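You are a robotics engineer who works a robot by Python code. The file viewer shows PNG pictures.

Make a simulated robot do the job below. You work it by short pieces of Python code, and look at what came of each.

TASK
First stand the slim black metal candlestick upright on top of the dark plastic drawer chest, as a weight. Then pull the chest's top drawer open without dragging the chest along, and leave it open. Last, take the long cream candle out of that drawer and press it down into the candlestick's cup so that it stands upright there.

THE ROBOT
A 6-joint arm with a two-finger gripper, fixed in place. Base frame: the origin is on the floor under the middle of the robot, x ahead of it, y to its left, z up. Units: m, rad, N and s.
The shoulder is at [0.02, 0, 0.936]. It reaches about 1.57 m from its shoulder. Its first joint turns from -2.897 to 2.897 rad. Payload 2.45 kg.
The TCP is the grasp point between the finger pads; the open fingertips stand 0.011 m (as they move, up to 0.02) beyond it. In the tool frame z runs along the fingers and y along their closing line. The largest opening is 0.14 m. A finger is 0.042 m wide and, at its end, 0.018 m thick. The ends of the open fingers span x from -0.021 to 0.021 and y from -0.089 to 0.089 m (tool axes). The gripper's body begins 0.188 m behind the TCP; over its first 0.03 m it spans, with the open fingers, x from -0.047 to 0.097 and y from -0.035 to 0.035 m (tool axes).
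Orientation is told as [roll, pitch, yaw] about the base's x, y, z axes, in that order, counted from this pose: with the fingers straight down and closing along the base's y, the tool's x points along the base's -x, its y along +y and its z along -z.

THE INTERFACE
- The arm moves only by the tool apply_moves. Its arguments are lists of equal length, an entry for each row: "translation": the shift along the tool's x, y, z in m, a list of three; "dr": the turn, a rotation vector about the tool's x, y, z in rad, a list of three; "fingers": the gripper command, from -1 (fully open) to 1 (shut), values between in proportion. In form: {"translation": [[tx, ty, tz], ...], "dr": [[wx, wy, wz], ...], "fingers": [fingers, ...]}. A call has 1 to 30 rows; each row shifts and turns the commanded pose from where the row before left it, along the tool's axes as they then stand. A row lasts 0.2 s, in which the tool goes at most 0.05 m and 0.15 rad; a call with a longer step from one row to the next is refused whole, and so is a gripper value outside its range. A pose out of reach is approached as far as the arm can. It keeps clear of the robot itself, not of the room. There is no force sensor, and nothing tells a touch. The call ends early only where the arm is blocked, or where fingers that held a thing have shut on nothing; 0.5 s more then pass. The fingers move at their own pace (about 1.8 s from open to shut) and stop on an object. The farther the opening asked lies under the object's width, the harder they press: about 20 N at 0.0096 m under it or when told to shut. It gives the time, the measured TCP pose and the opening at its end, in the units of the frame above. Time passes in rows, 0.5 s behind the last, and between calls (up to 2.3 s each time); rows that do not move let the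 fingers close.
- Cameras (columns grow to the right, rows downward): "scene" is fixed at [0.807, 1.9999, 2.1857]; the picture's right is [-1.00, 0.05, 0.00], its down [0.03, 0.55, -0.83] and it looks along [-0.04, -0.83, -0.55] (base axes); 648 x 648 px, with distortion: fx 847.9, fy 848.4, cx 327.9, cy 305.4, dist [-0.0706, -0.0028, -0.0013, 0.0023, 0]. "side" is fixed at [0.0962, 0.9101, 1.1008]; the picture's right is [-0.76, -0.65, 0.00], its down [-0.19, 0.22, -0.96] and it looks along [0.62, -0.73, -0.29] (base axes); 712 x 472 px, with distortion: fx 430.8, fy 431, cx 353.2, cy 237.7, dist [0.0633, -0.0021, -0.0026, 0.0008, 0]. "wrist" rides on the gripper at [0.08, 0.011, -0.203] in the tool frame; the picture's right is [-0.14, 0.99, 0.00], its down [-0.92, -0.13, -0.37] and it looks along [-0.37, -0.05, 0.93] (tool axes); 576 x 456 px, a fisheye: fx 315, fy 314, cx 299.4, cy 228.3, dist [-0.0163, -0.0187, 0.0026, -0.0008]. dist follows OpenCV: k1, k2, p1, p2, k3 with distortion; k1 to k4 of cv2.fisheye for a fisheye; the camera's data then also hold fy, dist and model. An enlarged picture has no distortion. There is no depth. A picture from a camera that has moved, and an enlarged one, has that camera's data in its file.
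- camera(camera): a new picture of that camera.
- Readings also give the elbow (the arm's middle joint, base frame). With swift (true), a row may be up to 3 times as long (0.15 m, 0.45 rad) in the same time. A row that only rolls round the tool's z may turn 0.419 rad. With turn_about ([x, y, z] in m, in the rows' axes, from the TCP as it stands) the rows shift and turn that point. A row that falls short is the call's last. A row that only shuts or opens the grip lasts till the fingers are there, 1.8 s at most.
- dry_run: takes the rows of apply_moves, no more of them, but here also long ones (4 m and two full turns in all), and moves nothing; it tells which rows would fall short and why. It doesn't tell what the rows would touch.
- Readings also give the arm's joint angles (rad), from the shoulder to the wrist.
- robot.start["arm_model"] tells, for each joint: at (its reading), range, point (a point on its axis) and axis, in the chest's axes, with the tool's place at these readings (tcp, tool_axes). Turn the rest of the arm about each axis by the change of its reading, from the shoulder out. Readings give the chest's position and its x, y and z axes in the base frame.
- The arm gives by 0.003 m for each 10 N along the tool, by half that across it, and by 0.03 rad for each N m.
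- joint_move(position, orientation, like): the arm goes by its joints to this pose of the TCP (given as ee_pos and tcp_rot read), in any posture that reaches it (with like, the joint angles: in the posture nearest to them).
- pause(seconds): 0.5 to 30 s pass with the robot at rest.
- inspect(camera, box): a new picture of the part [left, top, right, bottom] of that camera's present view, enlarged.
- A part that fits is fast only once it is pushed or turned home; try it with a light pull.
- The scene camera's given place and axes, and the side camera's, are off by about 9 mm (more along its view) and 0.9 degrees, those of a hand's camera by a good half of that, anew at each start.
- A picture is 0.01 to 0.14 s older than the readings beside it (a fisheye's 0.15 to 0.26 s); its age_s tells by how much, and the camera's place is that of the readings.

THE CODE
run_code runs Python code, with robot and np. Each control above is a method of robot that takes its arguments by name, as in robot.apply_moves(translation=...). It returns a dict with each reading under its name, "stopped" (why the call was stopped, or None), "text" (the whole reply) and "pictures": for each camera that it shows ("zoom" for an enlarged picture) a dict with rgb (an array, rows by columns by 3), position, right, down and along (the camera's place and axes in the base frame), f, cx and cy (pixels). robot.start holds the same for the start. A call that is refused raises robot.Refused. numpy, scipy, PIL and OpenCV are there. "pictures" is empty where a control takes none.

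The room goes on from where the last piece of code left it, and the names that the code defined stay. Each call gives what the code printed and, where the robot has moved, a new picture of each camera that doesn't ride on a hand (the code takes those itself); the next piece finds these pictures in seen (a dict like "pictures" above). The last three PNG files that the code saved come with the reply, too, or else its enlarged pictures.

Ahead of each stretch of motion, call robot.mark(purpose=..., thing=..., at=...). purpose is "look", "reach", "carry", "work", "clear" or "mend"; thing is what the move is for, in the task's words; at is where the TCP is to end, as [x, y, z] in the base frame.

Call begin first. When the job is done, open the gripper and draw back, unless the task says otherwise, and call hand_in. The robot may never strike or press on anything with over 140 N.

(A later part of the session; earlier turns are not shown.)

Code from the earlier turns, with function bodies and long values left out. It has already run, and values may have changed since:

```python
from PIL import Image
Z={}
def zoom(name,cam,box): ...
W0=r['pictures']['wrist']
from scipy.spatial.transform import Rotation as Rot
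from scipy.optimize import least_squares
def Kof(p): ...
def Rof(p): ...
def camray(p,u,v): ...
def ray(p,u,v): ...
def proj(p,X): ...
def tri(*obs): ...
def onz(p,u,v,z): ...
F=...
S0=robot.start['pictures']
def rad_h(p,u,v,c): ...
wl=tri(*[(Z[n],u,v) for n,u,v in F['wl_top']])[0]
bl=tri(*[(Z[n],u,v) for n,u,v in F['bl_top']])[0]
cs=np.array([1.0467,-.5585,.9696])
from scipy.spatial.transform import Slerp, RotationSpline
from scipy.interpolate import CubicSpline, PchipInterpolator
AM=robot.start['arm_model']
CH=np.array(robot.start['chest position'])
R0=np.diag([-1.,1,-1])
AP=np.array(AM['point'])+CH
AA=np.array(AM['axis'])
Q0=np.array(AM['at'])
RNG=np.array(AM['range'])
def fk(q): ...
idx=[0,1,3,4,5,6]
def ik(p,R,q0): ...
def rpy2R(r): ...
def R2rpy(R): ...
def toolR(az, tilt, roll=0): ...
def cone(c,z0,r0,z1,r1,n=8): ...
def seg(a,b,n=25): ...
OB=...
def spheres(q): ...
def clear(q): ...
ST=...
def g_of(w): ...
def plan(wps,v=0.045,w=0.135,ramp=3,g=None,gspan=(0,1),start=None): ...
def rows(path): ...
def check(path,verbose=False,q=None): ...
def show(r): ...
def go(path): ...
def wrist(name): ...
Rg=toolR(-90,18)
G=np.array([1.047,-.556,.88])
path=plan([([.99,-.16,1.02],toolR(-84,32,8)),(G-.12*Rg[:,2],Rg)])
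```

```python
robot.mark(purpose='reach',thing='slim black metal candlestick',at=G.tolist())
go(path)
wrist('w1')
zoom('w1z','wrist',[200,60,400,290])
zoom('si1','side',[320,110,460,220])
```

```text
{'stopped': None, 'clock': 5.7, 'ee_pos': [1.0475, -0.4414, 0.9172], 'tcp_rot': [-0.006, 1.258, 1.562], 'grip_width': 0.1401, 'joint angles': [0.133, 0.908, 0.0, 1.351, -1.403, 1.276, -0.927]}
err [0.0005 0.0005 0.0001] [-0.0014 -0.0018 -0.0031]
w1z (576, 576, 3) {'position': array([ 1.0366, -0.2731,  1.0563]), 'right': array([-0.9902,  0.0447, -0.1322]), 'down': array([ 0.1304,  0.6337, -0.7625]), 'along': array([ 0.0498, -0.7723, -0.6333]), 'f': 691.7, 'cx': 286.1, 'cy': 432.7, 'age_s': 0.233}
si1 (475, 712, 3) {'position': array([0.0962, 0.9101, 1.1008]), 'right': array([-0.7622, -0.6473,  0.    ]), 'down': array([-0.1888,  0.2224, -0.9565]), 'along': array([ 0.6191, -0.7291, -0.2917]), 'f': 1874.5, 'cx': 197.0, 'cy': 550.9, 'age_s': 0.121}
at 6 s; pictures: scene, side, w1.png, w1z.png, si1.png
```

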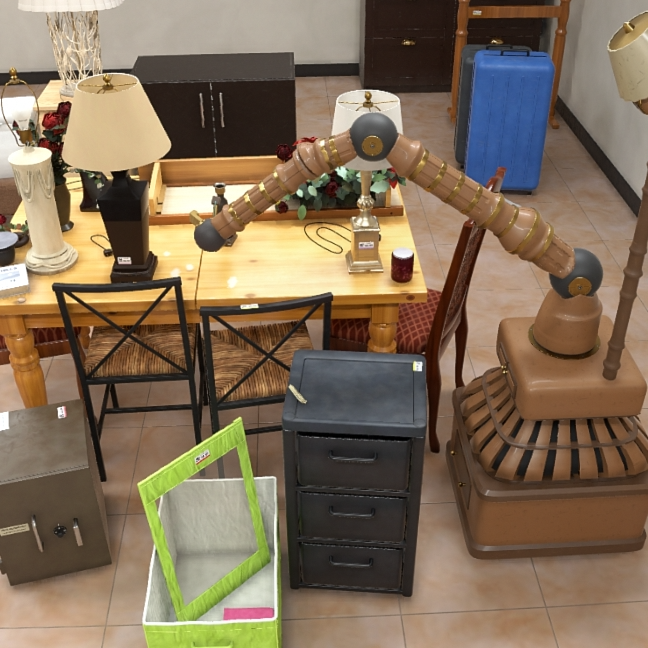

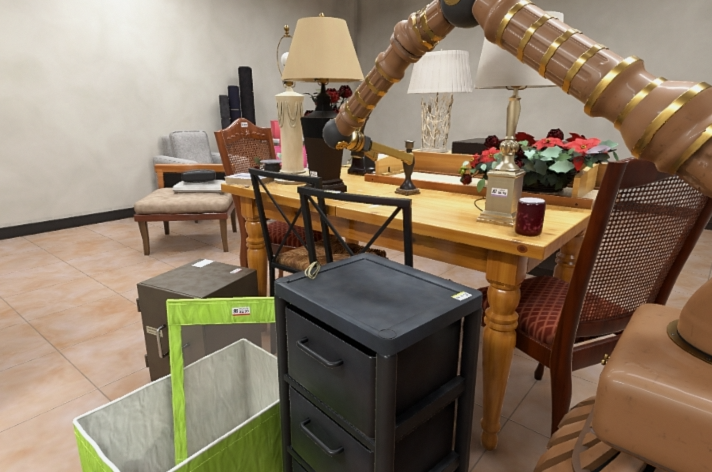

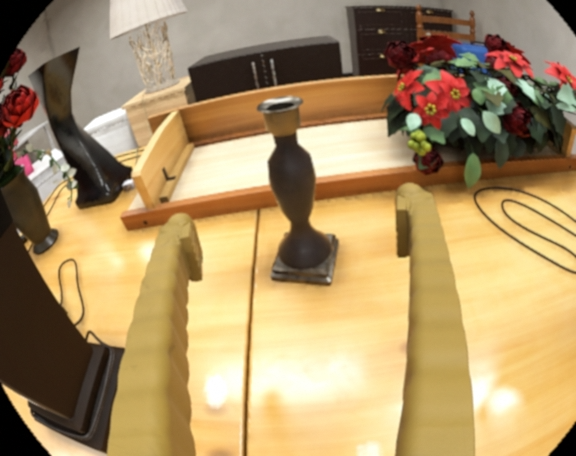

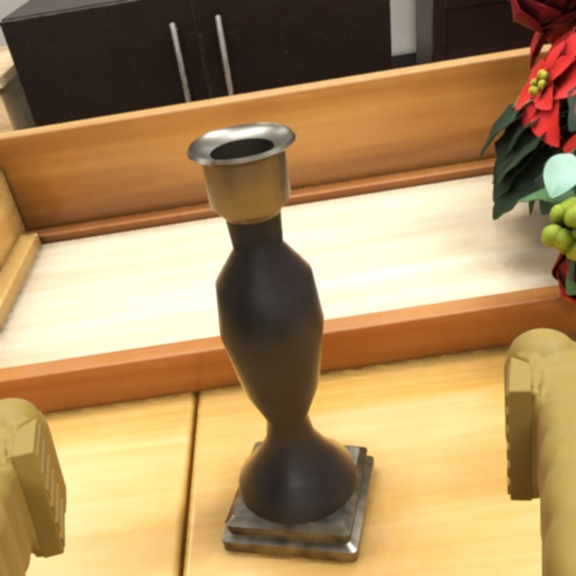

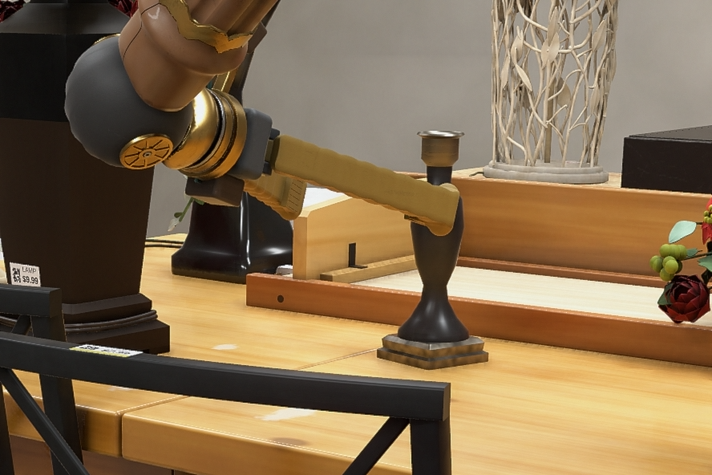

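```python
F['cup']=[('sc_stick',298.5,154),('si_stick',354,99.5),('w_stick',65,419),('w1z',241.7,143.7)]
F['basecorner']=[('sc_stick',368,521),('si_stick',343,359),('w1z',355,560)]
F['basecornerL']=[('sc_stick',243,507),('si_stick',284,345),('w1z',226,548)]
for k in('cup','basecorner','basecornerL'): print(k,*tri(*[(Z[n],u,v) for n,u,v in F[k]]))
zoom('padL','wrist',[145,205,235,295])
zoom('padR','wrist',[365,175,455,265])
for n,s in(('padL',-1),('padR',1)):
    r=ST['r'];p=np.array(r['ee_pos']);R=rpy2R(r['tcp_rot'])
    print(proj(Z[n],[p+R@[x,s*.07,z] for x,z in[(0,0),(.0125,0),(-.0125,0),(0.0125,-.03),(-.0125,-.03)]]))
zoom('w1cup','wrist',[245,80,315,150])
```

```text
cup [ 1.0496 -0.5631  0.9688] [0.0038 0.0053 0.0053 0.004 ]
basecorner [ 1.0241 -0.5172  0.7612] [0.0053 0.0029 0.0031]
basecornerL [ 1.0958 -0.5349  0.7623] [0.0049 0.0039 0.0027]
padL (576, 576, 3) {'position': array([ 1.0366, -0.2731,  1.0563]), 'right': array([-0.9902,  0.0447, -0.1322]), 'down': array([ 0.1304,  0.6337, -0.7625]), 'along': array([ 0.0498, -0.7723, -0.6333]), 'f': 1698.6, 'cx': 928.7, 'cy': 155.7, 'age_s': 0.233}
padR (576, 576, 3) {'position': array([ 1.0366, -0.2731,  1.0563]), 'right': array([-0.9902,  0.0447, -0.1322]), 'down': array([ 0.1304,  0.6337, -0.7625]), 'along': array([ 0.0498, -0.7723, -0.6333]), 'f': 1709.9, 'cx': -361.5, 'cy': 338.6, 'age_s': 0.233}
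[[399.2279 230.0757]
 [374.7697 141.7889]
 [422.7016 314.8088]
 [293.2031 238.7487]
 [351.6006 431.5824]]
[[190.5295 274.5359]
 [188.5985 179.6371]
 [192.3801 365.4908]
 [272.46   258.9162]
 [272.7994 468.0296]]
w1cup (576, 576, 3) {'position': array([ 1.0366, -0.2731,  1.0563]), 'right': array([-0.9902,  0.0447, -0.1322]), 'down': array([ 0.1304,  0.6337, -0.7625]), 'along': array([ 0.0498, -0.7723, -0.6333]), 'f': 2148.7, 'cx': 433.7, 'cy': 1120.6, 'age_s': 0.233}
at 6 s; pictures: padL.png, padR.png, w1cup.png
```

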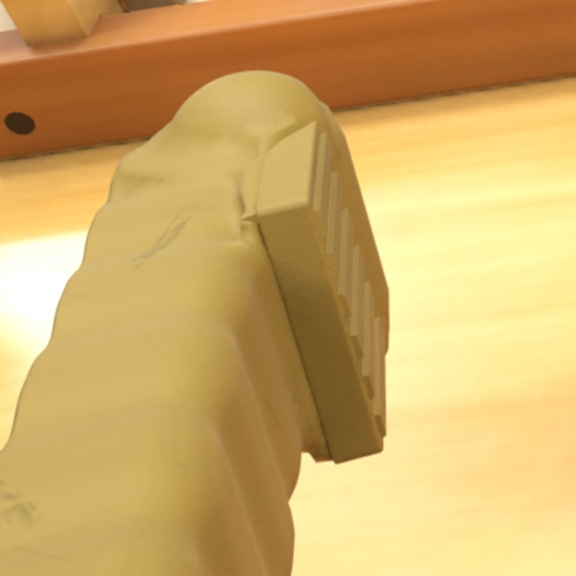

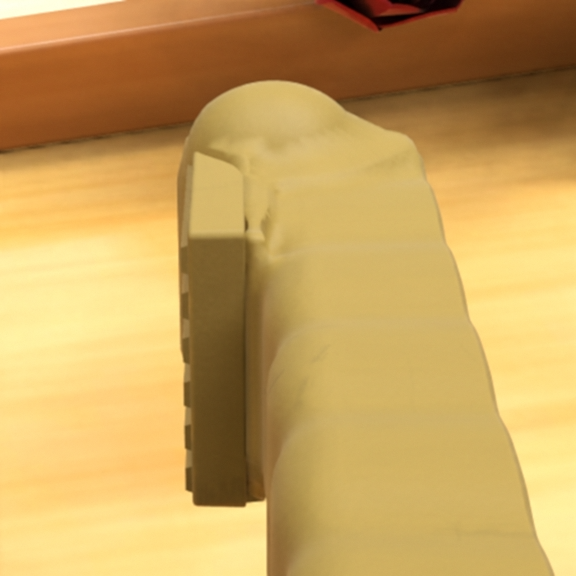

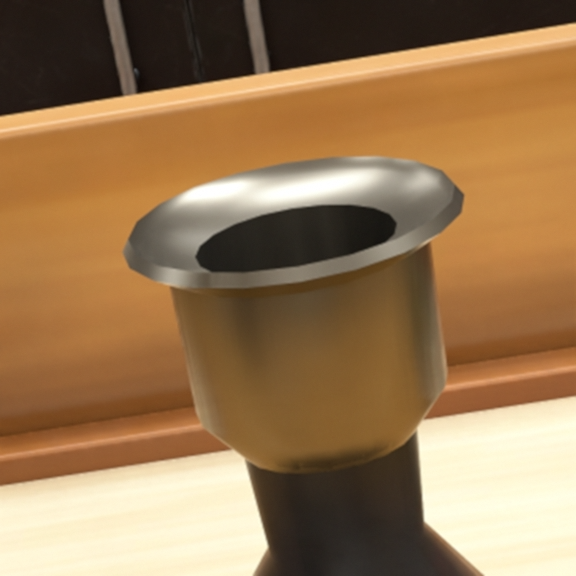

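```python
def camtype(p):
    if np.allclose(p['position'],S0['scene']['position']):return 0
    if np.allclose(p['position'],S0['side']['position']):return 1
    return 2
CAL=np.zeros((3,6))
def corr(p,cal=None):
    if isinstance(p,str):p=Z[p]
    c=(CAL if cal is None else cal)[camtype(p)];R=Rof(p);Rn=R@Rot.from_rotvec(c[3:]).as_matrix()
    q=dict(p);q.update(position=p['position']+R@c[:3],right=Rn[:,0],down=Rn[:,1],along=Rn[:,2]);return q
def pose(r): return np.array(r['ee_pos']),rpy2R(r['tcp_rot'])
PO={0:pose(robot.start),1:pose(ST['r'])}
# tool features: (picture, pose key, feature, sign x, sign y, u, v)
TF=[('padL',1,0,1,-1,309,204),('padL',1,0,-1,-1,382,450),('padR',1,0,1,1,190,237),('padR',1,0,-1,1,194,504),('padL',1,1,1,-1,317,121),('padR',1,1,1,1,195,153),
('si_fing',0,0,-1,-1,479,269),('si_fing',0,0,1,-1,557,260),('si_fing',0,0,1,1,217,223),('sc_fing',0,0,-1,-1,259,251),('si1',1,0,-1,1,404,217)]
use=['circL','circR','label','inBL','cup','wl_top','wl_label','bl_top','basecorner','basecornerL','basecornerR','inFR']
def BA():
    global CAL,PT,TP
    X0=np.array([tri(*[(Z[n],u,v) for n,u,v in F[k]])[0] for k in use])
    pre={}
    def res1(cal,n,u,v,X,sm):
        if (n,u,v) not in pre: pre[n,u,v]=(camray(Z[n],u,v),Rof(Z[n]),camtype(Z[n]))
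        d,R,ct=pre[n,u,v];c=cal[ct]
        Xc=Rot.from_rotvec(c[3:]).as_matrix().T@(R.T@(X-Z[n]['position'])-c[:3]);L=np.linalg.norm(Xc)
        return (Xc/L-d)/np.sqrt((1.2/Z[n]['f'])**2+(sm/L)**2+(0.001 if ct==2 else 0.0002)**2)
    def f(x):
        cal=x[:18].reshape(3,6);tp=x[18:24].reshape(2,3);X=x[24:].reshape(-1,3);r=[]
        r.append((cal/np.array([[.005,.005,.008,.009,.009,.009]]*2+[[.003,.003,.004,.005,.005,.005]])).ravel())
        for k,Xk in zip(use,X):
            for n,u,v in F[k]: r.append(res1(cal,n,u,v,Xk,.0007))
        for n,pk,i,sx,sy,u,v in TF:
            p,R=PO[pk];r.append(res1(cal,n,u,v,p+R@(tp[i]*[sx,sy,1]),.0002 if camtype(Z[n])==2 else .001))
        r.append([(tp[0,0]-tp[1,0])/.0003,(tp[1,1]-.0705)/.001,(X[0,2]-X[1,2])/.0007,(X[0,2]-X[2,2])/.001,(X[8,2]-X[9,2])/.001])
        return np.concatenate(r)
    s=least_squares(f,np.r_[np.zeros(18),.015,.065,-.03,.015,.07,0,X0.ravel()],x_scale=.01)
    CAL=s.x[:18].reshape(3,6);TP=s.x[18:24].reshape(2,3);PT=dict(zip(use,s.x[24:].reshape(-1,3)))
    sd=np.sqrt(np.diag(np.linalg.inv(s.jac.T@s.jac)))
    print('cost',s.cost,len(s.fun));print(CAL);print(TP)
    for i,k in enumerate(use):print(k,PT[k],sd[24+3*i:27+3*i])
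BA()
def T(*o): return tri(*[(corr(n),u,v) for n,u,v in o])
for k in ('hL','hR','hLroot','hRroot'):print(k,*T(*F[k]))
c=PT['cup']
print([rad_h(corr('w1cup'),u,v,c) for u,v in[(124,252),(463,194),(196,257),(397,222)]])
print([rad_h(corr('w1z'),u,v,c) for u,v in[(217,285),(313,268),(220,335),(324,320),(243,388),(319,378),(267,422),(308,415),(239,487),(357,470)]])
```

```text
cost 10.40373822409308 152
[[-0.004  -0.0051  0.0057 -0.003  -0.0008  0.0037]
 [-0.0023 -0.0006 -0.0039 -0.0004  0.0034 -0.0003]
 [ 0.0034 -0.001   0.0042 -0.0038 -0.0026 -0.0031]]
[[ 0.0158  0.0632 -0.0288]
 [ 0.0159  0.0717 -0.0013]]
circL [0.8375 0.2961 0.7071] [0.0017 0.0017 0.0027]
circR [0.4978 0.3418 0.7072] [0.0016 0.0017 0.0027]
label [0.4708 0.1024 0.7072] [0.0016 0.0025 0.0027]
inBL [0.7888 0.0409 0.7033] [0.0015 0.0026 0.0027]
cup [ 1.0509 -0.5637  0.9681] [0.0009 0.0034 0.0014]
wl_top [ 0.584  -0.3725  1.3445] [0.0025 0.0058 0.0024]
wl_label [ 0.5821 -0.3329  0.8575] [0.0024 0.0066 0.0033]
bl_top [ 1.3265 -0.3635  1.4182] [0.0036 0.0058 0.0027]
basecorner [ 1.0245 -0.5196  0.7592] [0.0009 0.0026 0.0019]
basecornerL [ 1.0964 -0.5386  0.7594] [0.001  0.0028 0.0019]
basecornerR [ 1.0052 -0.587   0.7594] [0.0015 0.0041 0.0023]
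inFR [0.5151 0.3427 0.7099] [0.0018 0.0024 0.0039]
hL [0.7304 0.3478 0.5996] [0.001  0.0012 0.002 ]
hR [0.6158 0.3659 0.6042] [0.0009 0.0006 0.0004]
hLroot [0.7292 0.3265 0.6028] [0.0005 0.0005]
hRroot [0.6108 0.3421 0.6031] [0.0002 0.0002]
[(0.0222, 0.969), (0.0218, 0.969), (0.0133, 0.9665), (0.013, 0.9666)]
[(0.0215, 0.9103), (0.0226, 0.9108), (0.0251, 0.8849), (0.0249, 0.8835), (0.0197, 0.8518), (0.0191, 0.85), (0.0111, 0.8269), (0.0109, 0.827), (0.0336, 0.7871), (0.0339, 0.785)]
at 6 s; pictures: none, as the robot has not moved
```

```python
G=np.array([1.0507,-.569,.876])
path=plan([(G,Rg)],v=.035,ramp=2,g=g_of(.09))
check(path)
path+= [(G,Rg,1.0),(G,Rg,1.0)]
robot.mark(purpose='reach',thing='slim black metal candlestick',at=G.tolist())
go(path);PO[2]=pose(ST['r'])
wrist('w2')
zoom('w2z','wrist',[170,50,420,330])
zoom('si2','side',[330,110,470,220])
```

```text
5 rows; min clearance {'wlamp': 0.054, 'blamp': 0.109, 'chair1': 0.162, 'chair2': 0.114, 'lid': 0.472} max dq [0.03   0.0193 0.     0.0223 0.0183 0.023  0.0058]
{'stopped': None, 'clock': 8.8, 'ee_pos': [1.0519, -0.5683, 0.8762], 'tcp_rot': [-0.001, 1.254, 1.572], 'grip_width': 0.0492, 'joint angles': [0.251, 0.977, 0.0, 1.278, -1.473, 1.18, -0.946]}
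err [0.0012 0.0007 0.0002] [ 0.0026 -0.0003  0.0022]
w2z (576, 576, 3) {'position': array([ 1.0406, -0.3998,  1.0153]), 'right': array([-0.9905,  0.0414, -0.1315]), 'down': array([ 0.1275,  0.6369, -0.7603]), 'along': array([ 0.0523, -0.7699, -0.636 ]), 'f': 545.6, 'cx': 298.5, 'cy': 379.6, 'age_s': 0.224}
si2 (475, 712, 3) {'position': array([0.0962, 0.9101, 1.1008]), 'right': array([-0.7622, -0.6473,  0.    ]), 'down': array([-0.1888,  0.2224, -0.9565]), 'along': array([ 0.6191, -0.7291, -0.2917]), 'f': 1874.5, 'cx': 153.7, 'cy': 550.9, 'age_s': 0.111}
at 9 s; pictures: scene, side, w2.png, w2z.png, si2.png
```

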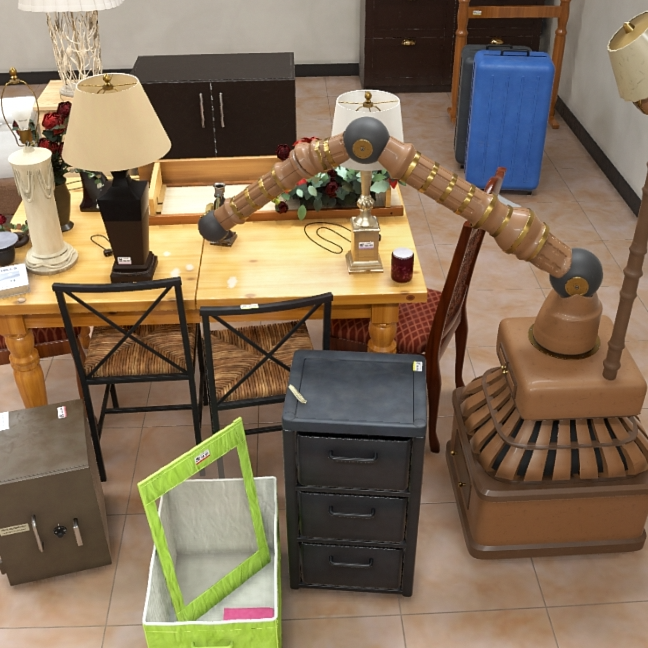

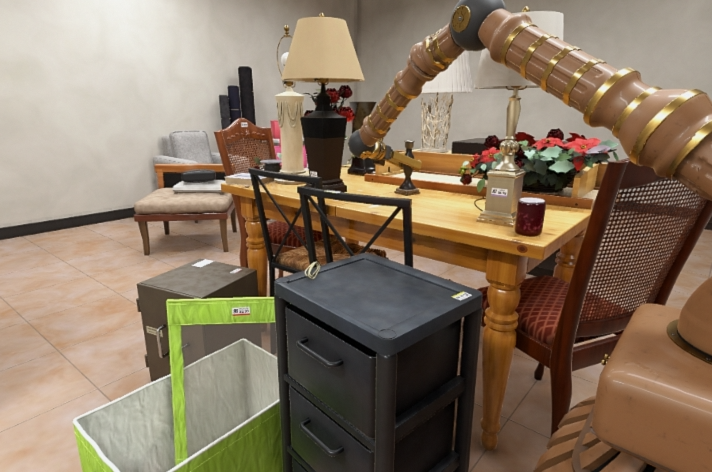

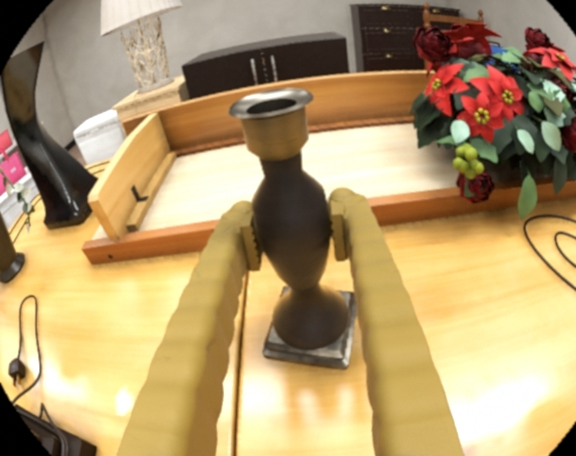

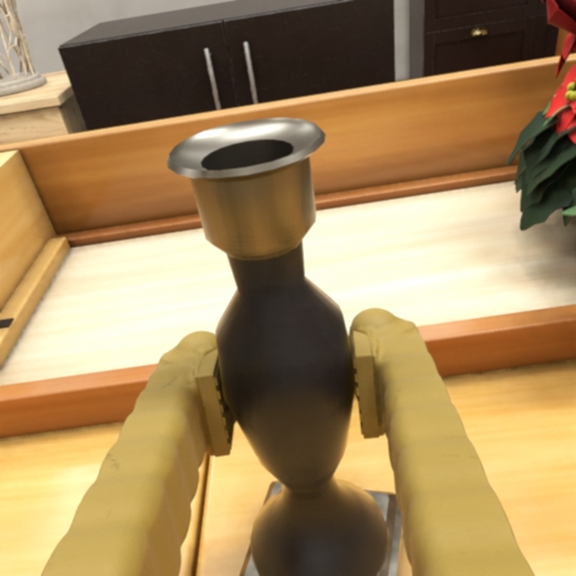

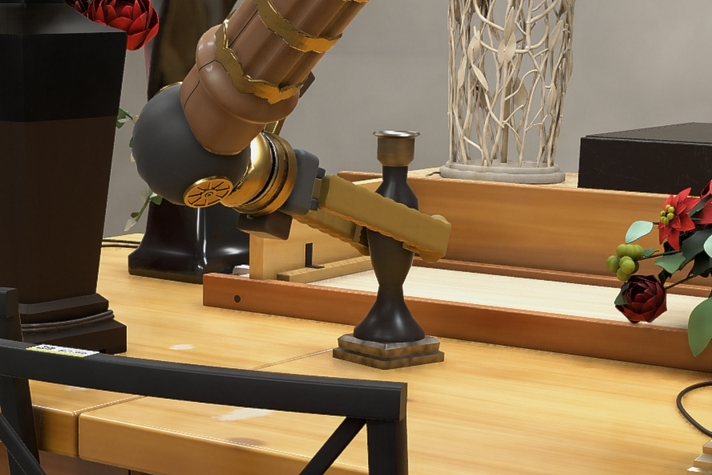

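```python
X,e=T(('w2z',246.5,147.5),('si2',396.5,133.5));print(X,e)
print(T(('w2z',246.5,147.5),('w1z',241.7,143.7)))
print([rad_h(corr('w2z'),u,v,X) for u,v in[(167,161),(326,135)]])
print(proj(corr('w2'),[PT['basecorner'],PT['basecornerL']]))
p,R=PO[2];print('axis in tool',R.T@(np.r_[X[:2],.884]-p))
zoom('sc_top','scene',[280,340,430,445])
for u,v in[(145,84),(533,100),(533,315),(111,295)]:print(onz(corr('sc_chest'),u,v,.706))
for u,v in[(231,490),(178,219),(414,217),(427,489)]:print(onz(corr('w_chest'),u,v,.706))
zoom('si_top','side',[330,245,410,300])
```

```text
[ 1.0519 -0.562   0.9672] [0.0004 0.0004]
(array([ 1.0493, -0.5357,  0.9757]), array([0.0011, 0.0011]))
[(0.0223, 0.9679), (0.0221, 0.9673)]
[[347.6699 363.4681]
 [265.8472 352.5569]]
axis in tool [ 0.0054 -0.     -0.0084]
sc_top (648, 648, 3) {'position': array([0.807 , 1.9999, 2.1857]), 'right': array([-0.9989,  0.0463,  0.    ]), 'down': array([ 0.0256,  0.5519, -0.8335]), 'along': array([-0.0386, -0.8326, -0.5525]), 'f': 3653.3, 'cx': 207.0, 'cy': -52.1, 'age_s': 0.139}
[0.789  0.0466 0.706 ]
[0.4803 0.0838 0.706 ]
[0.5139 0.3383 0.706 ]
[0.8204 0.3005 0.706 ]
[0.7877 0.042  0.706 ]
[0.4821 0.0887 0.706 ]
[0.5153 0.3421 0.706 ]
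[0.821  0.2945 0.706 ]
si_top (475, 712, 3) {'position': array([0.0962, 0.9101, 1.1008]), 'right': array([-0.7622, -0.6473,  0.    ]), 'down': array([-0.1888,  0.2224, -0.9565]), 'along': array([ 0.6191, -0.7291, -0.2917]), 'f': 3722.0, 'cx': 211.0, 'cy': -63.4, 'age_s': 0.111}
at 9 s; pictures: sc_top.png, si_top.png
```

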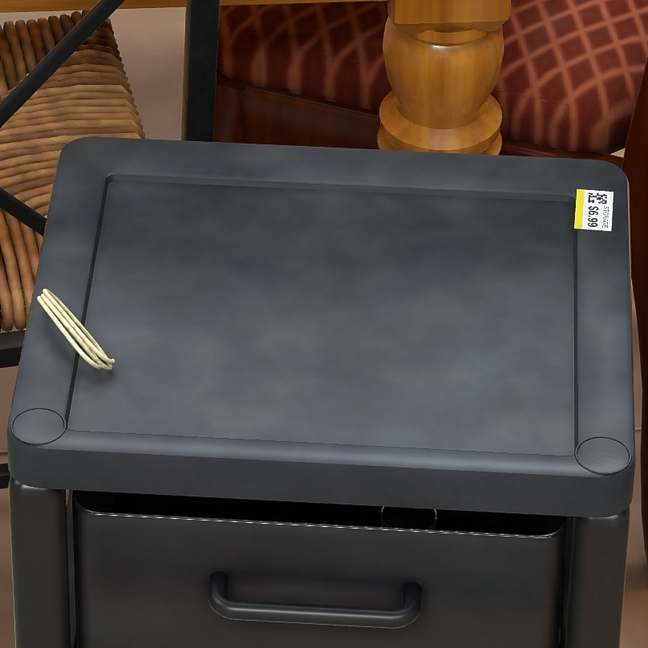

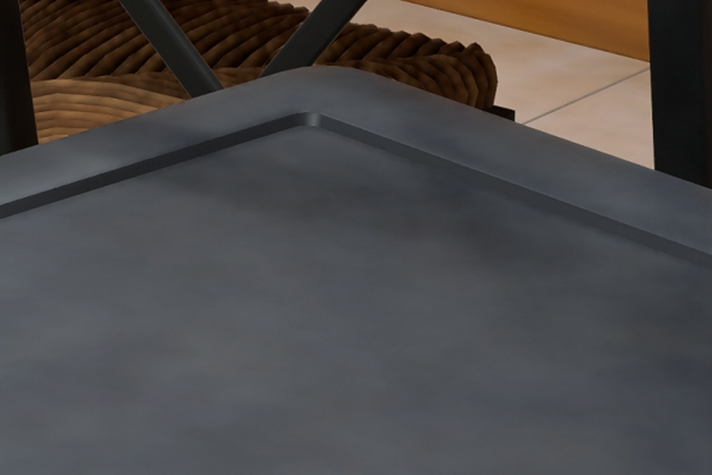

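```python
PL=np.array([.651,.186,.702+.117])
robot.mark(purpose='carry',thing='slim black metal candlestick',at=PL.tolist())
path=plan([(G+[0,.006,.03],Rg),([1.04,-.51,.955],Rg)],v=.03,ramp=3)
check(path);go(path)
wrist('w3')
zoom('w3z','wrist',[170,50,420,330])
zoom('si3','side',[320,90,460,200])
```

```text
6 rows; min clearance {'wlamp': 0.056, 'blamp': 0.129, 'chair1': 0.229, 'chair2': 0.132, 'lid': 0.529} max dq [0.0169 0.0256 0.     0.0201 0.0131 0.0142 0.0175]
{'stopped': None, 'clock': 10.5, 'ee_pos': [1.0405, -0.509, 0.9551], 'tcp_rot': [0.002, 1.255, 1.57], 'grip_width': 0.0492, 'joint angles': [0.197, 0.883, 0.0, 1.326, -1.422, 1.232, -0.99]}
err [0.0005 0.001  0.0001] [ 0.0016  0.0006 -0.0027]
w3z (576, 576, 3) {'position': array([ 1.0292, -0.3395,  1.0934]), 'right': array([-0.9906,  0.0456, -0.1289]), 'down': array([ 0.1284,  0.6348, -0.762 ]), 'along': array([ 0.047 , -0.7714, -0.6346]), 'f': 545.6, 'cx': 298.5, 'cy': 379.6, 'age_s': 0.248}
si3 (475, 712, 3) {'position': array([0.0962, 0.9101, 1.1008]), 'right': array([-0.7622, -0.6473,  0.    ]), 'down': array([-0.1888,  0.2224, -0.9565]), 'along': array([ 0.6191, -0.7291, -0.2917]), 'f': 1879.8, 'cx': 196.3, 'cy': 637.7, 'age_s': 0.135}
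at 10 s; pictures: scene, side, w3.png, w3z.png, si3.png
```

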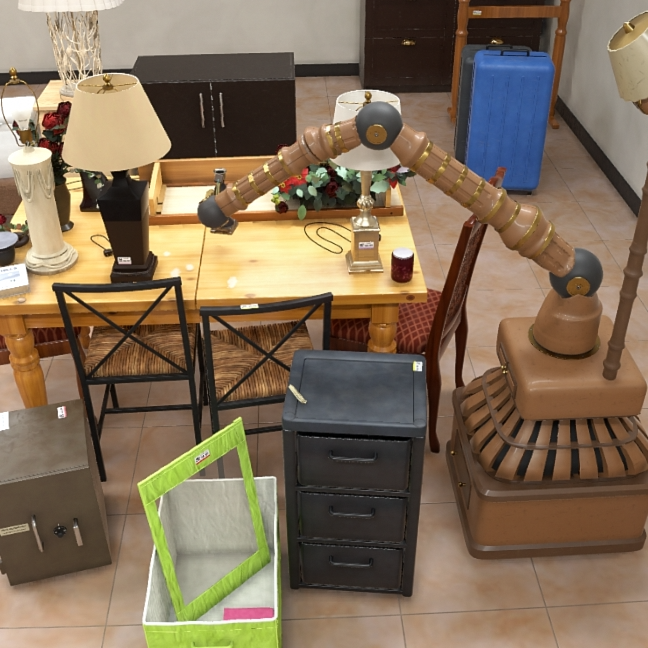

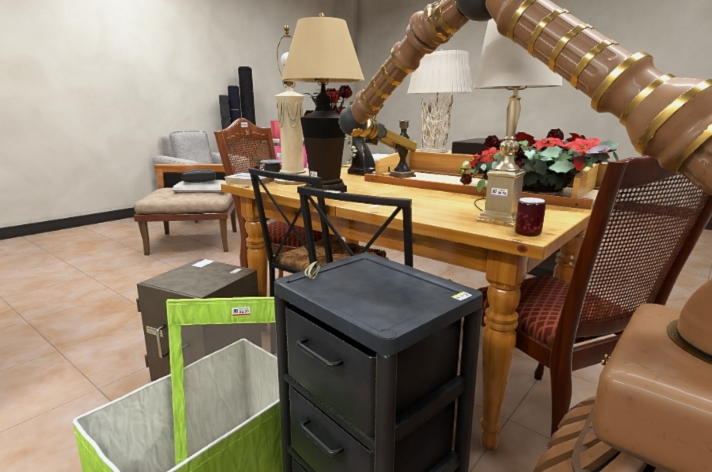

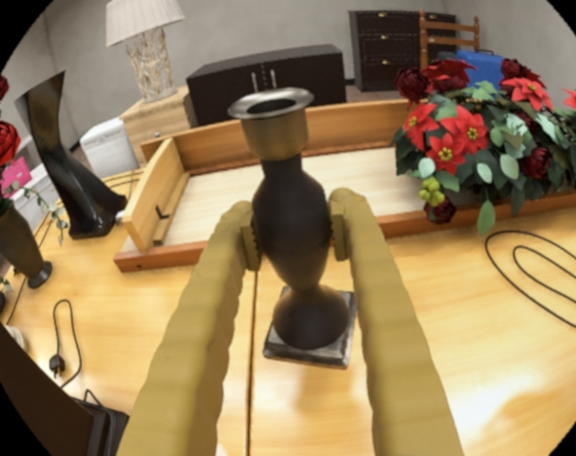

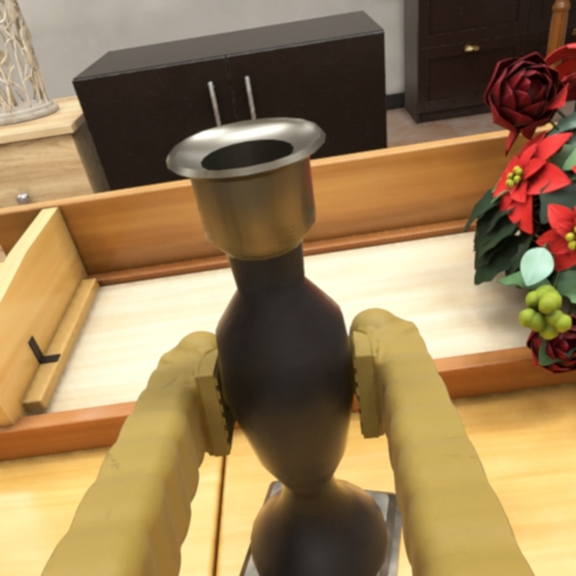

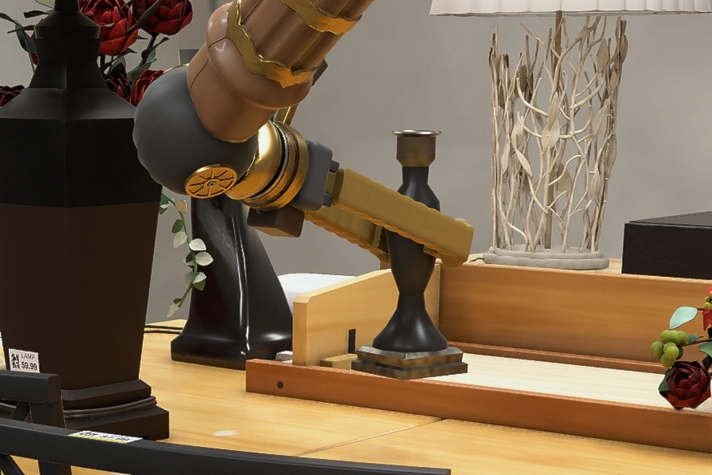

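```python
PO[3]=pose(ST['r'])
Rp=toolR(-95,18)
path=plan([([.965,-.28,1.035],Rg),([.76,.07,1.035],toolR(-93,18)),([.665,.175,.93],Rp),(PL+[0,0,.02],Rp)],v=.042,ramp=3)
check(path)
print(min(np.linalg.norm(cone(a,a[2]-.117,.053,a[2]-.09,.053,2)[:,None]-OB['chair1'][None],axis=2).min() for a,_,_ in path))
d=robot.dry_run(**rows(path))['text'];print(d)
if 'every row' in d:
    go(path);PO[4]=pose(ST['r'])
    wrist('w4')
    zoom('w4z','wrist',[170,50,420,390])
    zoom('si4','side',[290,170,470,320])
```

```text
25 rows; min clearance {'wlamp': 0.102, 'blamp': 0.128, 'chair1': 0.143, 'chair2': 0.17, 'lid': 0.327} max dq [0.046  0.0432 0.     0.0357 0.0429 0.034  0.0506]
0.048070148823534865
every row is in reach
{'stopped': None, 'clock': 16.0, 'ee_pos': [0.6521, 0.1867, 0.8378], 'tcp_rot': [-0.001, 1.257, 1.482], 'grip_width': 0.0492, 'joint angles': [-0.639, 0.775, 0.0, 1.885, -0.791, 1.588, -0.353]}
err [ 0.0011  0.0007 -0.0012] [-0.0004 -0.0003 -0.0006]
w4z (576, 576, 3) {'position': array([0.6569, 0.3548, 0.9767]), 'right': array([-0.9831,  0.1294, -0.13  ]), 'down': array([ 0.1826,  0.6227, -0.7608]), 'along': array([-0.0175, -0.7716, -0.6358]), 'f': 439.7, 'cx': 296.4, 'cy': 305.9, 'age_s': 0.239}
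si4 (475, 712, 3) {'position': array([0.0962, 0.9101, 1.1008]), 'right': array([-0.7622, -0.6473,  0.    ]), 'down': array([-0.1888,  0.2224, -0.9565]), 'along': array([ 0.6191, -0.7291, -0.2917]), 'f': 1366.6, 'cx': 271.8, 'cy': 213.9, 'age_s': 0.127}
at 16 s; pictures: scene, side, w4.png, w4z.png, si4.png
```

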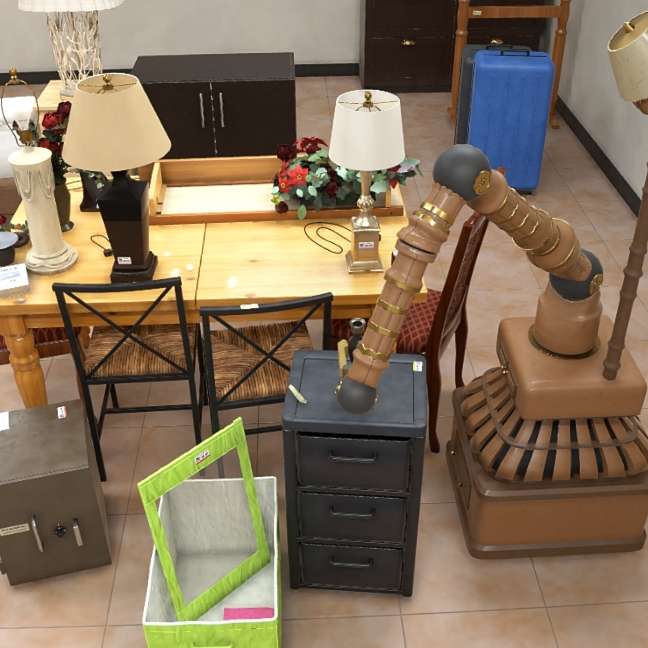

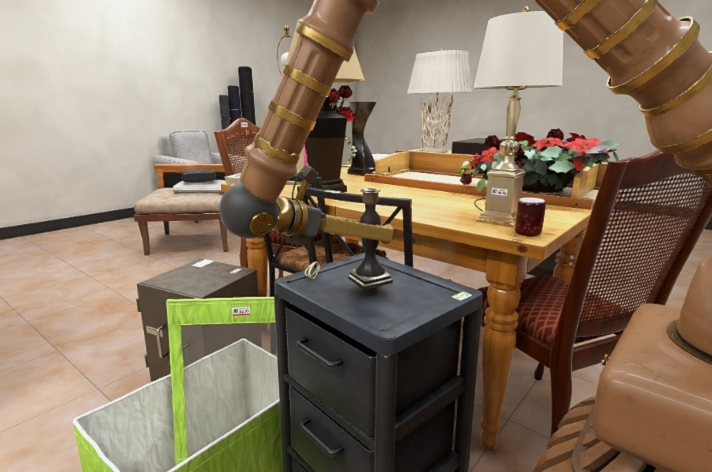

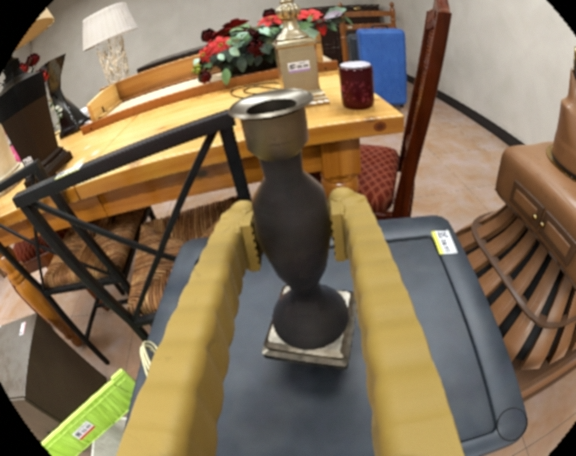

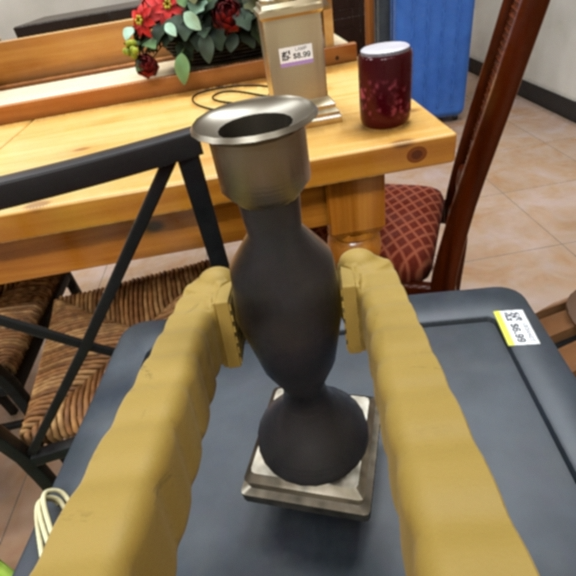

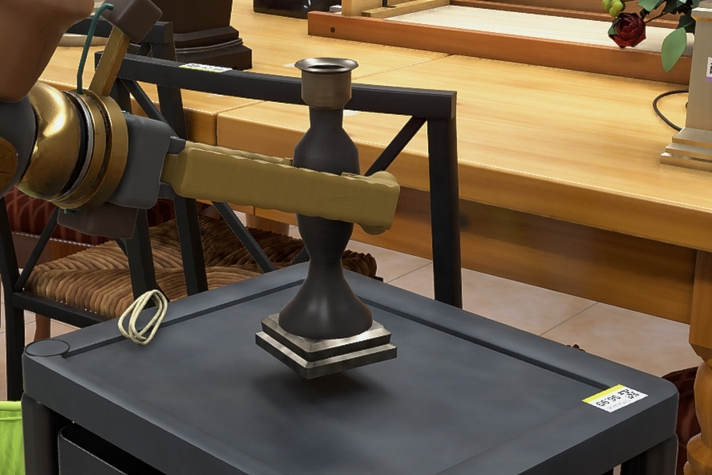

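```python
F['label']+=[('w4z',516.5,327.5)]
F['circR']+=[('w4',511.5,423.5)]
F['wl_label']+=[('w4z',296,55)]
F['cup4']=[('w4z',254.5,119),('si4',326.5,63.5)]
F['bc4']=[('w4z',367,521),('si4',308,379)]
F['bcl4']=[('w4z',244,498),('si4',256,344)]
use+=['cup4','bc4','bcl4']
BA()
p,R=PO[4];p2,R2=PO[2]
for a,b in(('cup4','cup'),('bc4','basecorner'),('bcl4','basecornerL')):print(R.T@(PT[a]-p),R2.T@(PT[b]-p2))
```

```text
cost 14.833962855817198 179
[[-0.0043 -0.0046  0.0024 -0.0034 -0.0008  0.006 ]
 [-0.0024  0.0029 -0.0055  0.001   0.0035  0.0014]
 [ 0.0034 -0.0016  0.0048 -0.0043 -0.0026 -0.0033]]
[[ 0.0159  0.0634 -0.0275]
 [ 0.016   0.0719 -0.0001]]
circL [0.8389 0.2951 0.7039] [0.0013 0.0015 0.0018]
circR [0.4983 0.341  0.7038] [0.0012 0.0015 0.0018]
label [0.4706 0.1021 0.7039] [0.0012 0.0022 0.0019]
inBL [0.7895 0.0399 0.7008] [0.0013 0.0024 0.0022]
cup [ 1.0509 -0.5655  0.9674] [0.0009 0.0032 0.0013]
wl_top [ 0.5824 -0.3738  1.3433] [0.0023 0.0057 0.0022]
wl_label [ 0.5824 -0.338   0.8517] [0.0016 0.0056 0.0022]
bl_top [ 1.3262 -0.3651  1.4187] [0.0035 0.0057 0.0026]
basecorner [ 1.0247 -0.5213  0.7578] [0.0009 0.0023 0.0017]
basecornerL [ 1.0968 -0.5405  0.758 ] [0.001  0.0024 0.0017]
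basecornerR [ 1.0053 -0.5889  0.7579] [0.0015 0.0039 0.0021]
inFR [0.5152 0.3422 0.7065] [0.0015 0.0023 0.0033]
cup4 [0.6537 0.195  0.929 ] [0.0009 0.0025 0.0011]
bc4 [0.632  0.2404 0.7188] [0.001  0.0019 0.0023]
bcl4 [0.7019 0.2132 0.7177] [0.0013 0.0022 0.0025]
[ 0.0842 -0.0009 -0.0361] [ 0.0858  0.001  -0.0311]
[-0.1292  0.0248 -0.0124] [-0.1271  0.0272 -0.0079]
[-0.1238 -0.0473  0.0078] [-0.121  -0.0449  0.0105]
at 16 s; pictures: none, as the robot has not moved
```

```python
PL=np.array([.651,.186,.817])
path=plan([(PL,Rp)],v=.008,ramp=2)
go(path);PO[5]=pose(ST['r'])
zoom('w5z','wrist',[170,50,420,390])
zoom('si5','side',[335,250,410,305])
```

```text
{'stopped': None, 'clock': 17.0, 'ee_pos': [0.6528, 0.1871, 0.8184], 'tcp_rot': [-0.001, 1.259, 1.482], 'grip_width': 0.0492, 'joint angles': [-0.639, 0.801, 0.0, 1.885, -0.791, 1.573, -0.333]}
err [0.0018 0.0011 0.0014] [-0.0024 -0.0001 -0.0006]
w5z (576, 576, 3) {'position': array([0.6544, 0.3562, 0.9549]), 'right': array([-0.9829,  0.1282, -0.1322]), 'down': array([ 0.1834,  0.6202, -0.7627]), 'along': array([-0.0158, -0.7739, -0.6331]), 'f': 439.7, 'cx': 296.4, 'cy': 305.9, 'age_s': 0.244}
si5 (475, 712, 3) {'position': array([0.0962, 0.9101, 1.1008]), 'right': array([-0.7622, -0.6473,  0.    ]), 'down': array([-0.1888,  0.2224, -0.9565]), 'along': array([ 0.6191, -0.7291, -0.2917]), 'f': 3722.0, 'cx': 189.3, 'cy': -106.2, 'age_s': 0.131}
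at 17 s; pictures: scene, side, w5z.png, si5.png
```

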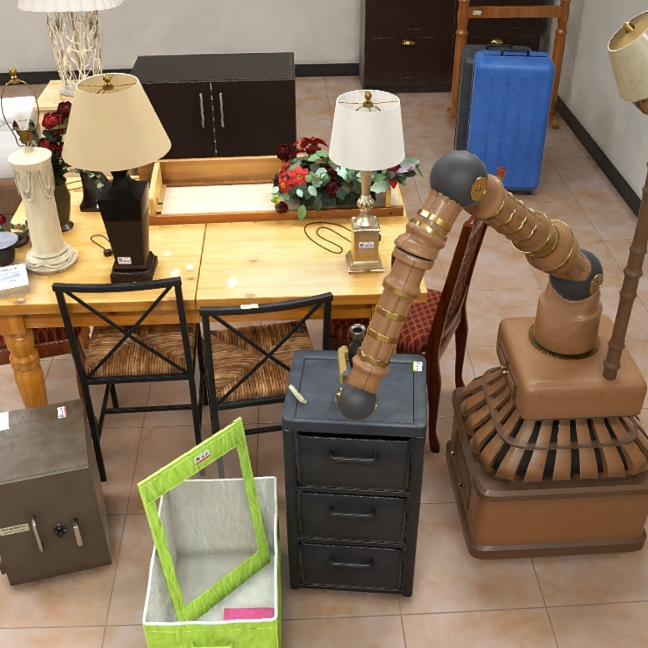

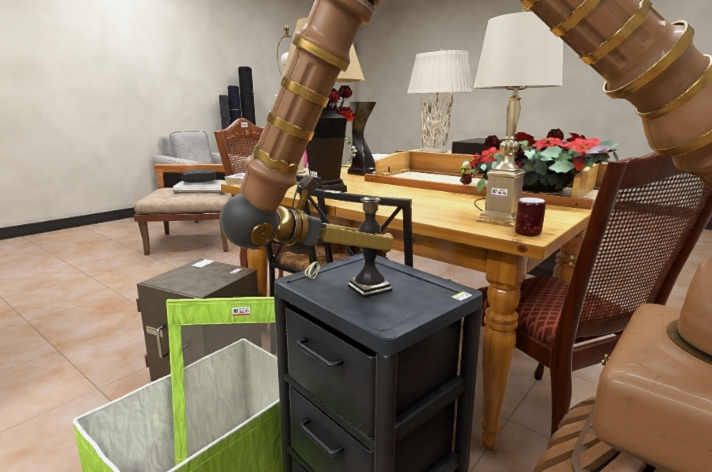

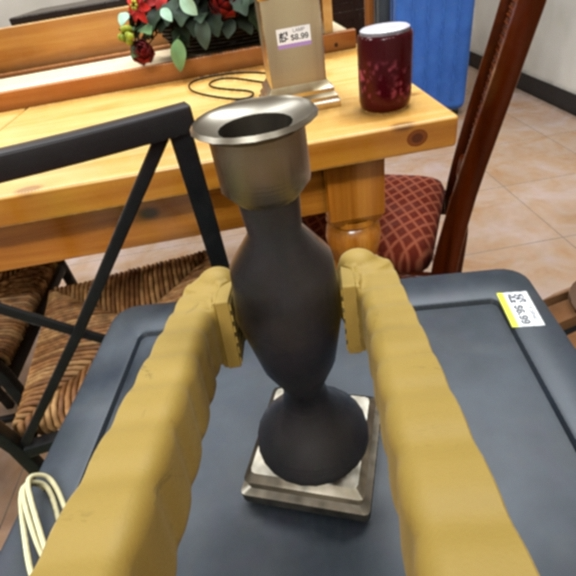

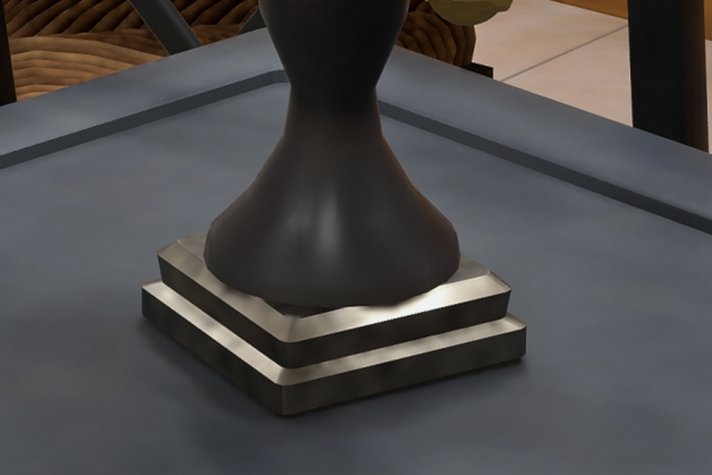

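```python
zoom('si_h','side',[275,300,395,385])
zoom('sc_h','scene',[298,405,410,517])
```

```text
si_h (475, 712, 3) {'position': array([0.0962, 0.9101, 1.1008]), 'right': array([-0.7622, -0.6473,  0.    ]), 'down': array([-0.1888,  0.2224, -0.9565]), 'along': array([ 0.6191, -0.7291, -0.2917]), 'f': 2423.4, 'cx': 458.0, 'cy': -349.9, 'age_s': 0.131}
sc_h (648, 648, 3) {'position': array([0.807 , 1.9999, 2.1857]), 'right': array([-0.9989,  0.0463,  0.    ]), 'down': array([ 0.0256,  0.5519, -0.8335]), 'along': array([-0.0386, -0.8326, -0.5525]), 'f': 4863.5, 'cx': 174.3, 'cy': -572.0, 'age_s': 0.126}
at 17 s; pictures: si_h.png, sc_h.png
```

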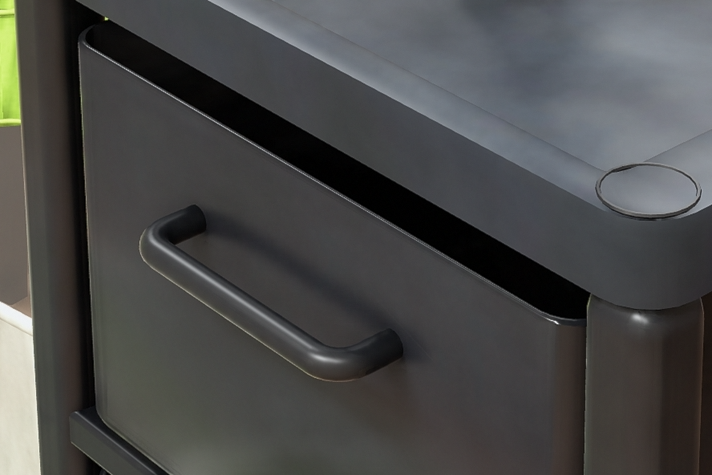

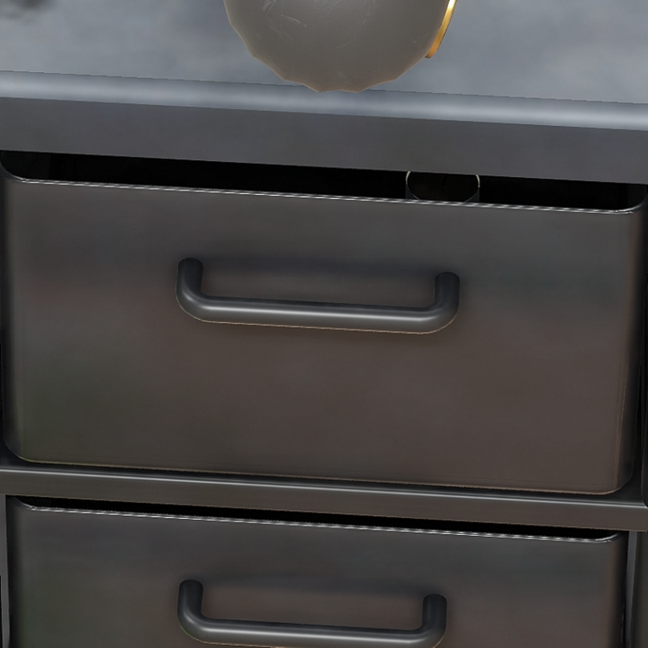

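```python
rl=T(('sc_h',190,268),('si_h',196,218));rr=T(('sc_h',448,282),('si_h',391,345));print(rl,rr)
def plane(n,a,b):
    o,d1=ray(corr(n),*a);_,d2=ray(corr(n),*b);m=np.cross(d1,d2);m/=np.linalg.norm(m);return m,m@o
def hit(n,u,v,pl):
    o,d=ray(corr(n),u,v);return o+d*(pl[1]-pl[0]@o)/(pl[0]@d)
pl=plane('si_h',(175,265),(295,346))
print([hit('sc_h',u,v,pl) for u,v in[(220,311),(317,316),(410,321)]])
print([hit('w_chest',u,v,pl) for u,v in[(463,322),(464,357),(465.5,392)]])
pl2=plane('si_h',(100,55),(540,312))
print('drawer top edge',[hit('sc_h',u,v,pl2) for u,v in[(30,181),(320,196),(620,212)]])
pl3=plane('si_h',(130,33),(580,286))
print('top lower edge',[hit('sc_h',u,v,pl3) for u,v in[(30,152),(320,167),(620,183)]])
ex=PT['circL']-PT['circR'];ex[2]=0;ex/=np.linalg.norm(ex);nn=np.array([-ex[1],ex[0],0]);print(ex,nn,np.degrees(np.arctan2(-nn[1],-nn[0])))
front=(nn,nn@(rl[0]+rr[0])/2)
print('drawer bottom',hit('sc_h',320,479,front),'sides',hit('sc_h',2,185,front),hit('sc_h',644,215,front))
H=hit('sc_h',317,316,pl);print(H,nn@H-front[1])
```

```text
(array([0.7305, 0.3245, 0.5995]), array([0.0002, 0.0002])) (array([0.6111, 0.341 , 0.5996]), array([0.0001, 0.0001]))
[array([0.7175, 0.3428, 0.5887]), array([0.6731, 0.3535, 0.5935]), array([0.6307, 0.3623, 0.5966])]
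[array([0.6286, 0.3655, 0.5996]), array([0.6732, 0.359 , 0.5992]), array([0.72  , 0.353 , 0.5997])]
drawer top edge [array([0.8039, 0.3068, 0.6412]), array([0.6698, 0.3214, 0.6385]), array([0.5335, 0.3471, 0.6454])]
top lower edge [array([0.8036, 0.3129, 0.6647]), array([0.671 , 0.3333, 0.6674]), array([0.5364, 0.3595, 0.6748])]
[ 0.9911 -0.1333  0.    ] [0.1333 0.9911 0.    ] -97.66105777682469
drawer bottom [0.6687 0.333  0.4659] sides [0.817  0.313  0.6451] [0.5233 0.3526 0.6481]
[0.6731 0.3535 0.5935] 0.020942313890097153
at 17 s; pictures: none, as the robot has not moved
```

```python
H=np.array([.6742,.359,.5995]);AZ=-97.7
Rh=toolR(AZ,20,90)
CS=np.array([.654,.194])
OB['stick']=np.r_[cone(CS,.70,.05,.72,.05,2),cone(CS,.72,.034,.767,.011),cone(CS,.767,.011,.825,.025),cone(CS,.825,.025,.91,.022)]
c0=np.array([.6712,.338,.704])
OB['edge']=np.r_[seg(c0-.19*ex,c0+.19*ex,60),seg(c0-.19*ex,c0+.19*ex,60)-[0,0,.033]]
p_open=[(PL,Rp,g_of(.085))]
st=dict(p=PL,R=Rp,g=g_of(.085))
p_mv=plan([([.658,.27,.83],toolR(-95,18,4)),([.68,.415,.755],toolR(-97,19,55)),(H-.065*Rh[:,2],Rh)],v=.04,ramp=3,g=g_of(.04),gspan=(.4,.9),start=st)
check(p_mv[4:],True)
d=robot.dry_run(**rows(p_open+p_mv))['text'];print(d)
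if 'every row' in d:
    robot.mark(purpose='clear',thing='slim black metal candlestick',at=PL.tolist())
    go(p_open)
    robot.mark(purpose='reach',thing="chest's top drawer",at=H.tolist())
    go(p_mv);PO[6]=pose(ST['r'])
    wrist('w6')
    zoom('w6z','wrist',[190,110,410,330])
    zoom('si6','side',[245,290,385,390])
```

```text
[0.6663 0.334  0.8194] [-0.756   0.8849  0.      1.6442 -0.6877  1.7291 -0.1214] 0.0
[0.67   0.3588 0.8097] [-0.7708  0.9144  0.      1.5928 -0.6709  1.7521  0.0035] 0.0
[0.6731 0.3788 0.799 ] [-0.7818  0.9416  0.      1.549  -0.6568  1.7689  0.1306] 0.0
[0.6759 0.3948 0.7872] [-0.7899  0.967   0.      1.512  -0.6449  1.7802  0.2597] 0.0
[0.6781 0.4068 0.7743] [-0.7954  0.9903  0.      1.4823 -0.6349  1.7857  0.3909] 0.0
[0.6797 0.4141 0.7599] [-0.7982  1.0112  0.      1.4622 -0.6271  1.7838  0.525 ] 0.0
[0.6806 0.4161 0.7421] [-0.798   1.0315  0.      1.4524 -0.6216  1.7727  0.6632] 0.0
[0.6813 0.4175 0.7182] [-0.7975  1.0583  0.      1.4416 -0.6162  1.7571  0.8043] 0.0
[0.6819 0.4186 0.6892] [-0.7969  1.0909  0.      1.4286 -0.6109  1.7384  0.9472] 0.0
[0.6822 0.4193 0.6566] [-0.7963  1.1278  0.      1.4131 -0.606   1.718   1.091 ] 0.0
[0.6824 0.4195 0.6335] [-0.7959  1.1541  0.      1.4014 -0.6032  1.704   1.1869] 0.0
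[0.6824 0.4195 0.6217] [-0.7957  1.1676  0.      1.3952 -0.602   1.6969  1.2348] 0.0
12 rows; min clearance {'wlamp': 0.478, 'blamp': 0.789, 'chair1': 0.33, 'chair2': 0.608, 'lid': 0.319, 'stick': 0.106, 'edge': 0.035} max dq [0.0148 0.0369 0.     0.0514 0.0169 0.023  0.1438]
every row is in reach
{'stopped': None, 'clock': 18.1, 'ee_pos': [0.6529, 0.1873, 0.818], 'tcp_rot': [-0.003, 1.256, 1.479], 'grip_width': 0.0848, 'joint angles': [-0.641, 0.801, 0.0, 1.885, -0.791, 1.571, -0.333]}
err [0.0019 0.0013 0.001 ] [ 0.0006 -0.001  -0.0017]
{'stopped': None, 'clock': 21.6, 'ee_pos': [0.6842, 0.4222, 0.6205], 'tcp_rot': [-1.229, -0.002, -0.137], 'grip_width': 0.0403, 'joint angles': [-0.796, 1.175, 0.0, 1.386, -0.604, 1.705, 1.236]}
err [ 0.0018  0.0027 -0.0012] [-0.0075 -0.001  -0.0026]
w6z (576, 576, 3) {'position': array([0.6304, 0.6246, 0.6774]), 'right': array([ 0.1814,  0.3111, -0.9329]), 'down': array([0.953 , 0.1785, 0.2448]), 'along': array([ 0.2427, -0.9335, -0.2641]), 'f': 746.1, 'cx': 286.1, 'cy': 311.6, 'age_s': 0.248}
si6 (475, 712, 3) {'position': array([0.0962, 0.9101, 1.1008]), 'right': array([-0.7622, -0.6473,  0.    ]), 'down': array([-0.1888,  0.2224, -0.9565]), 'along': array([ 0.6191, -0.7291, -0.2917]), 'f': 2060.2, 'cx': 537.7, 'cy': -249.7, 'age_s': 0.135}
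at 22 s; pictures: scene, side, w6.png, w6z.png, si6.png
```

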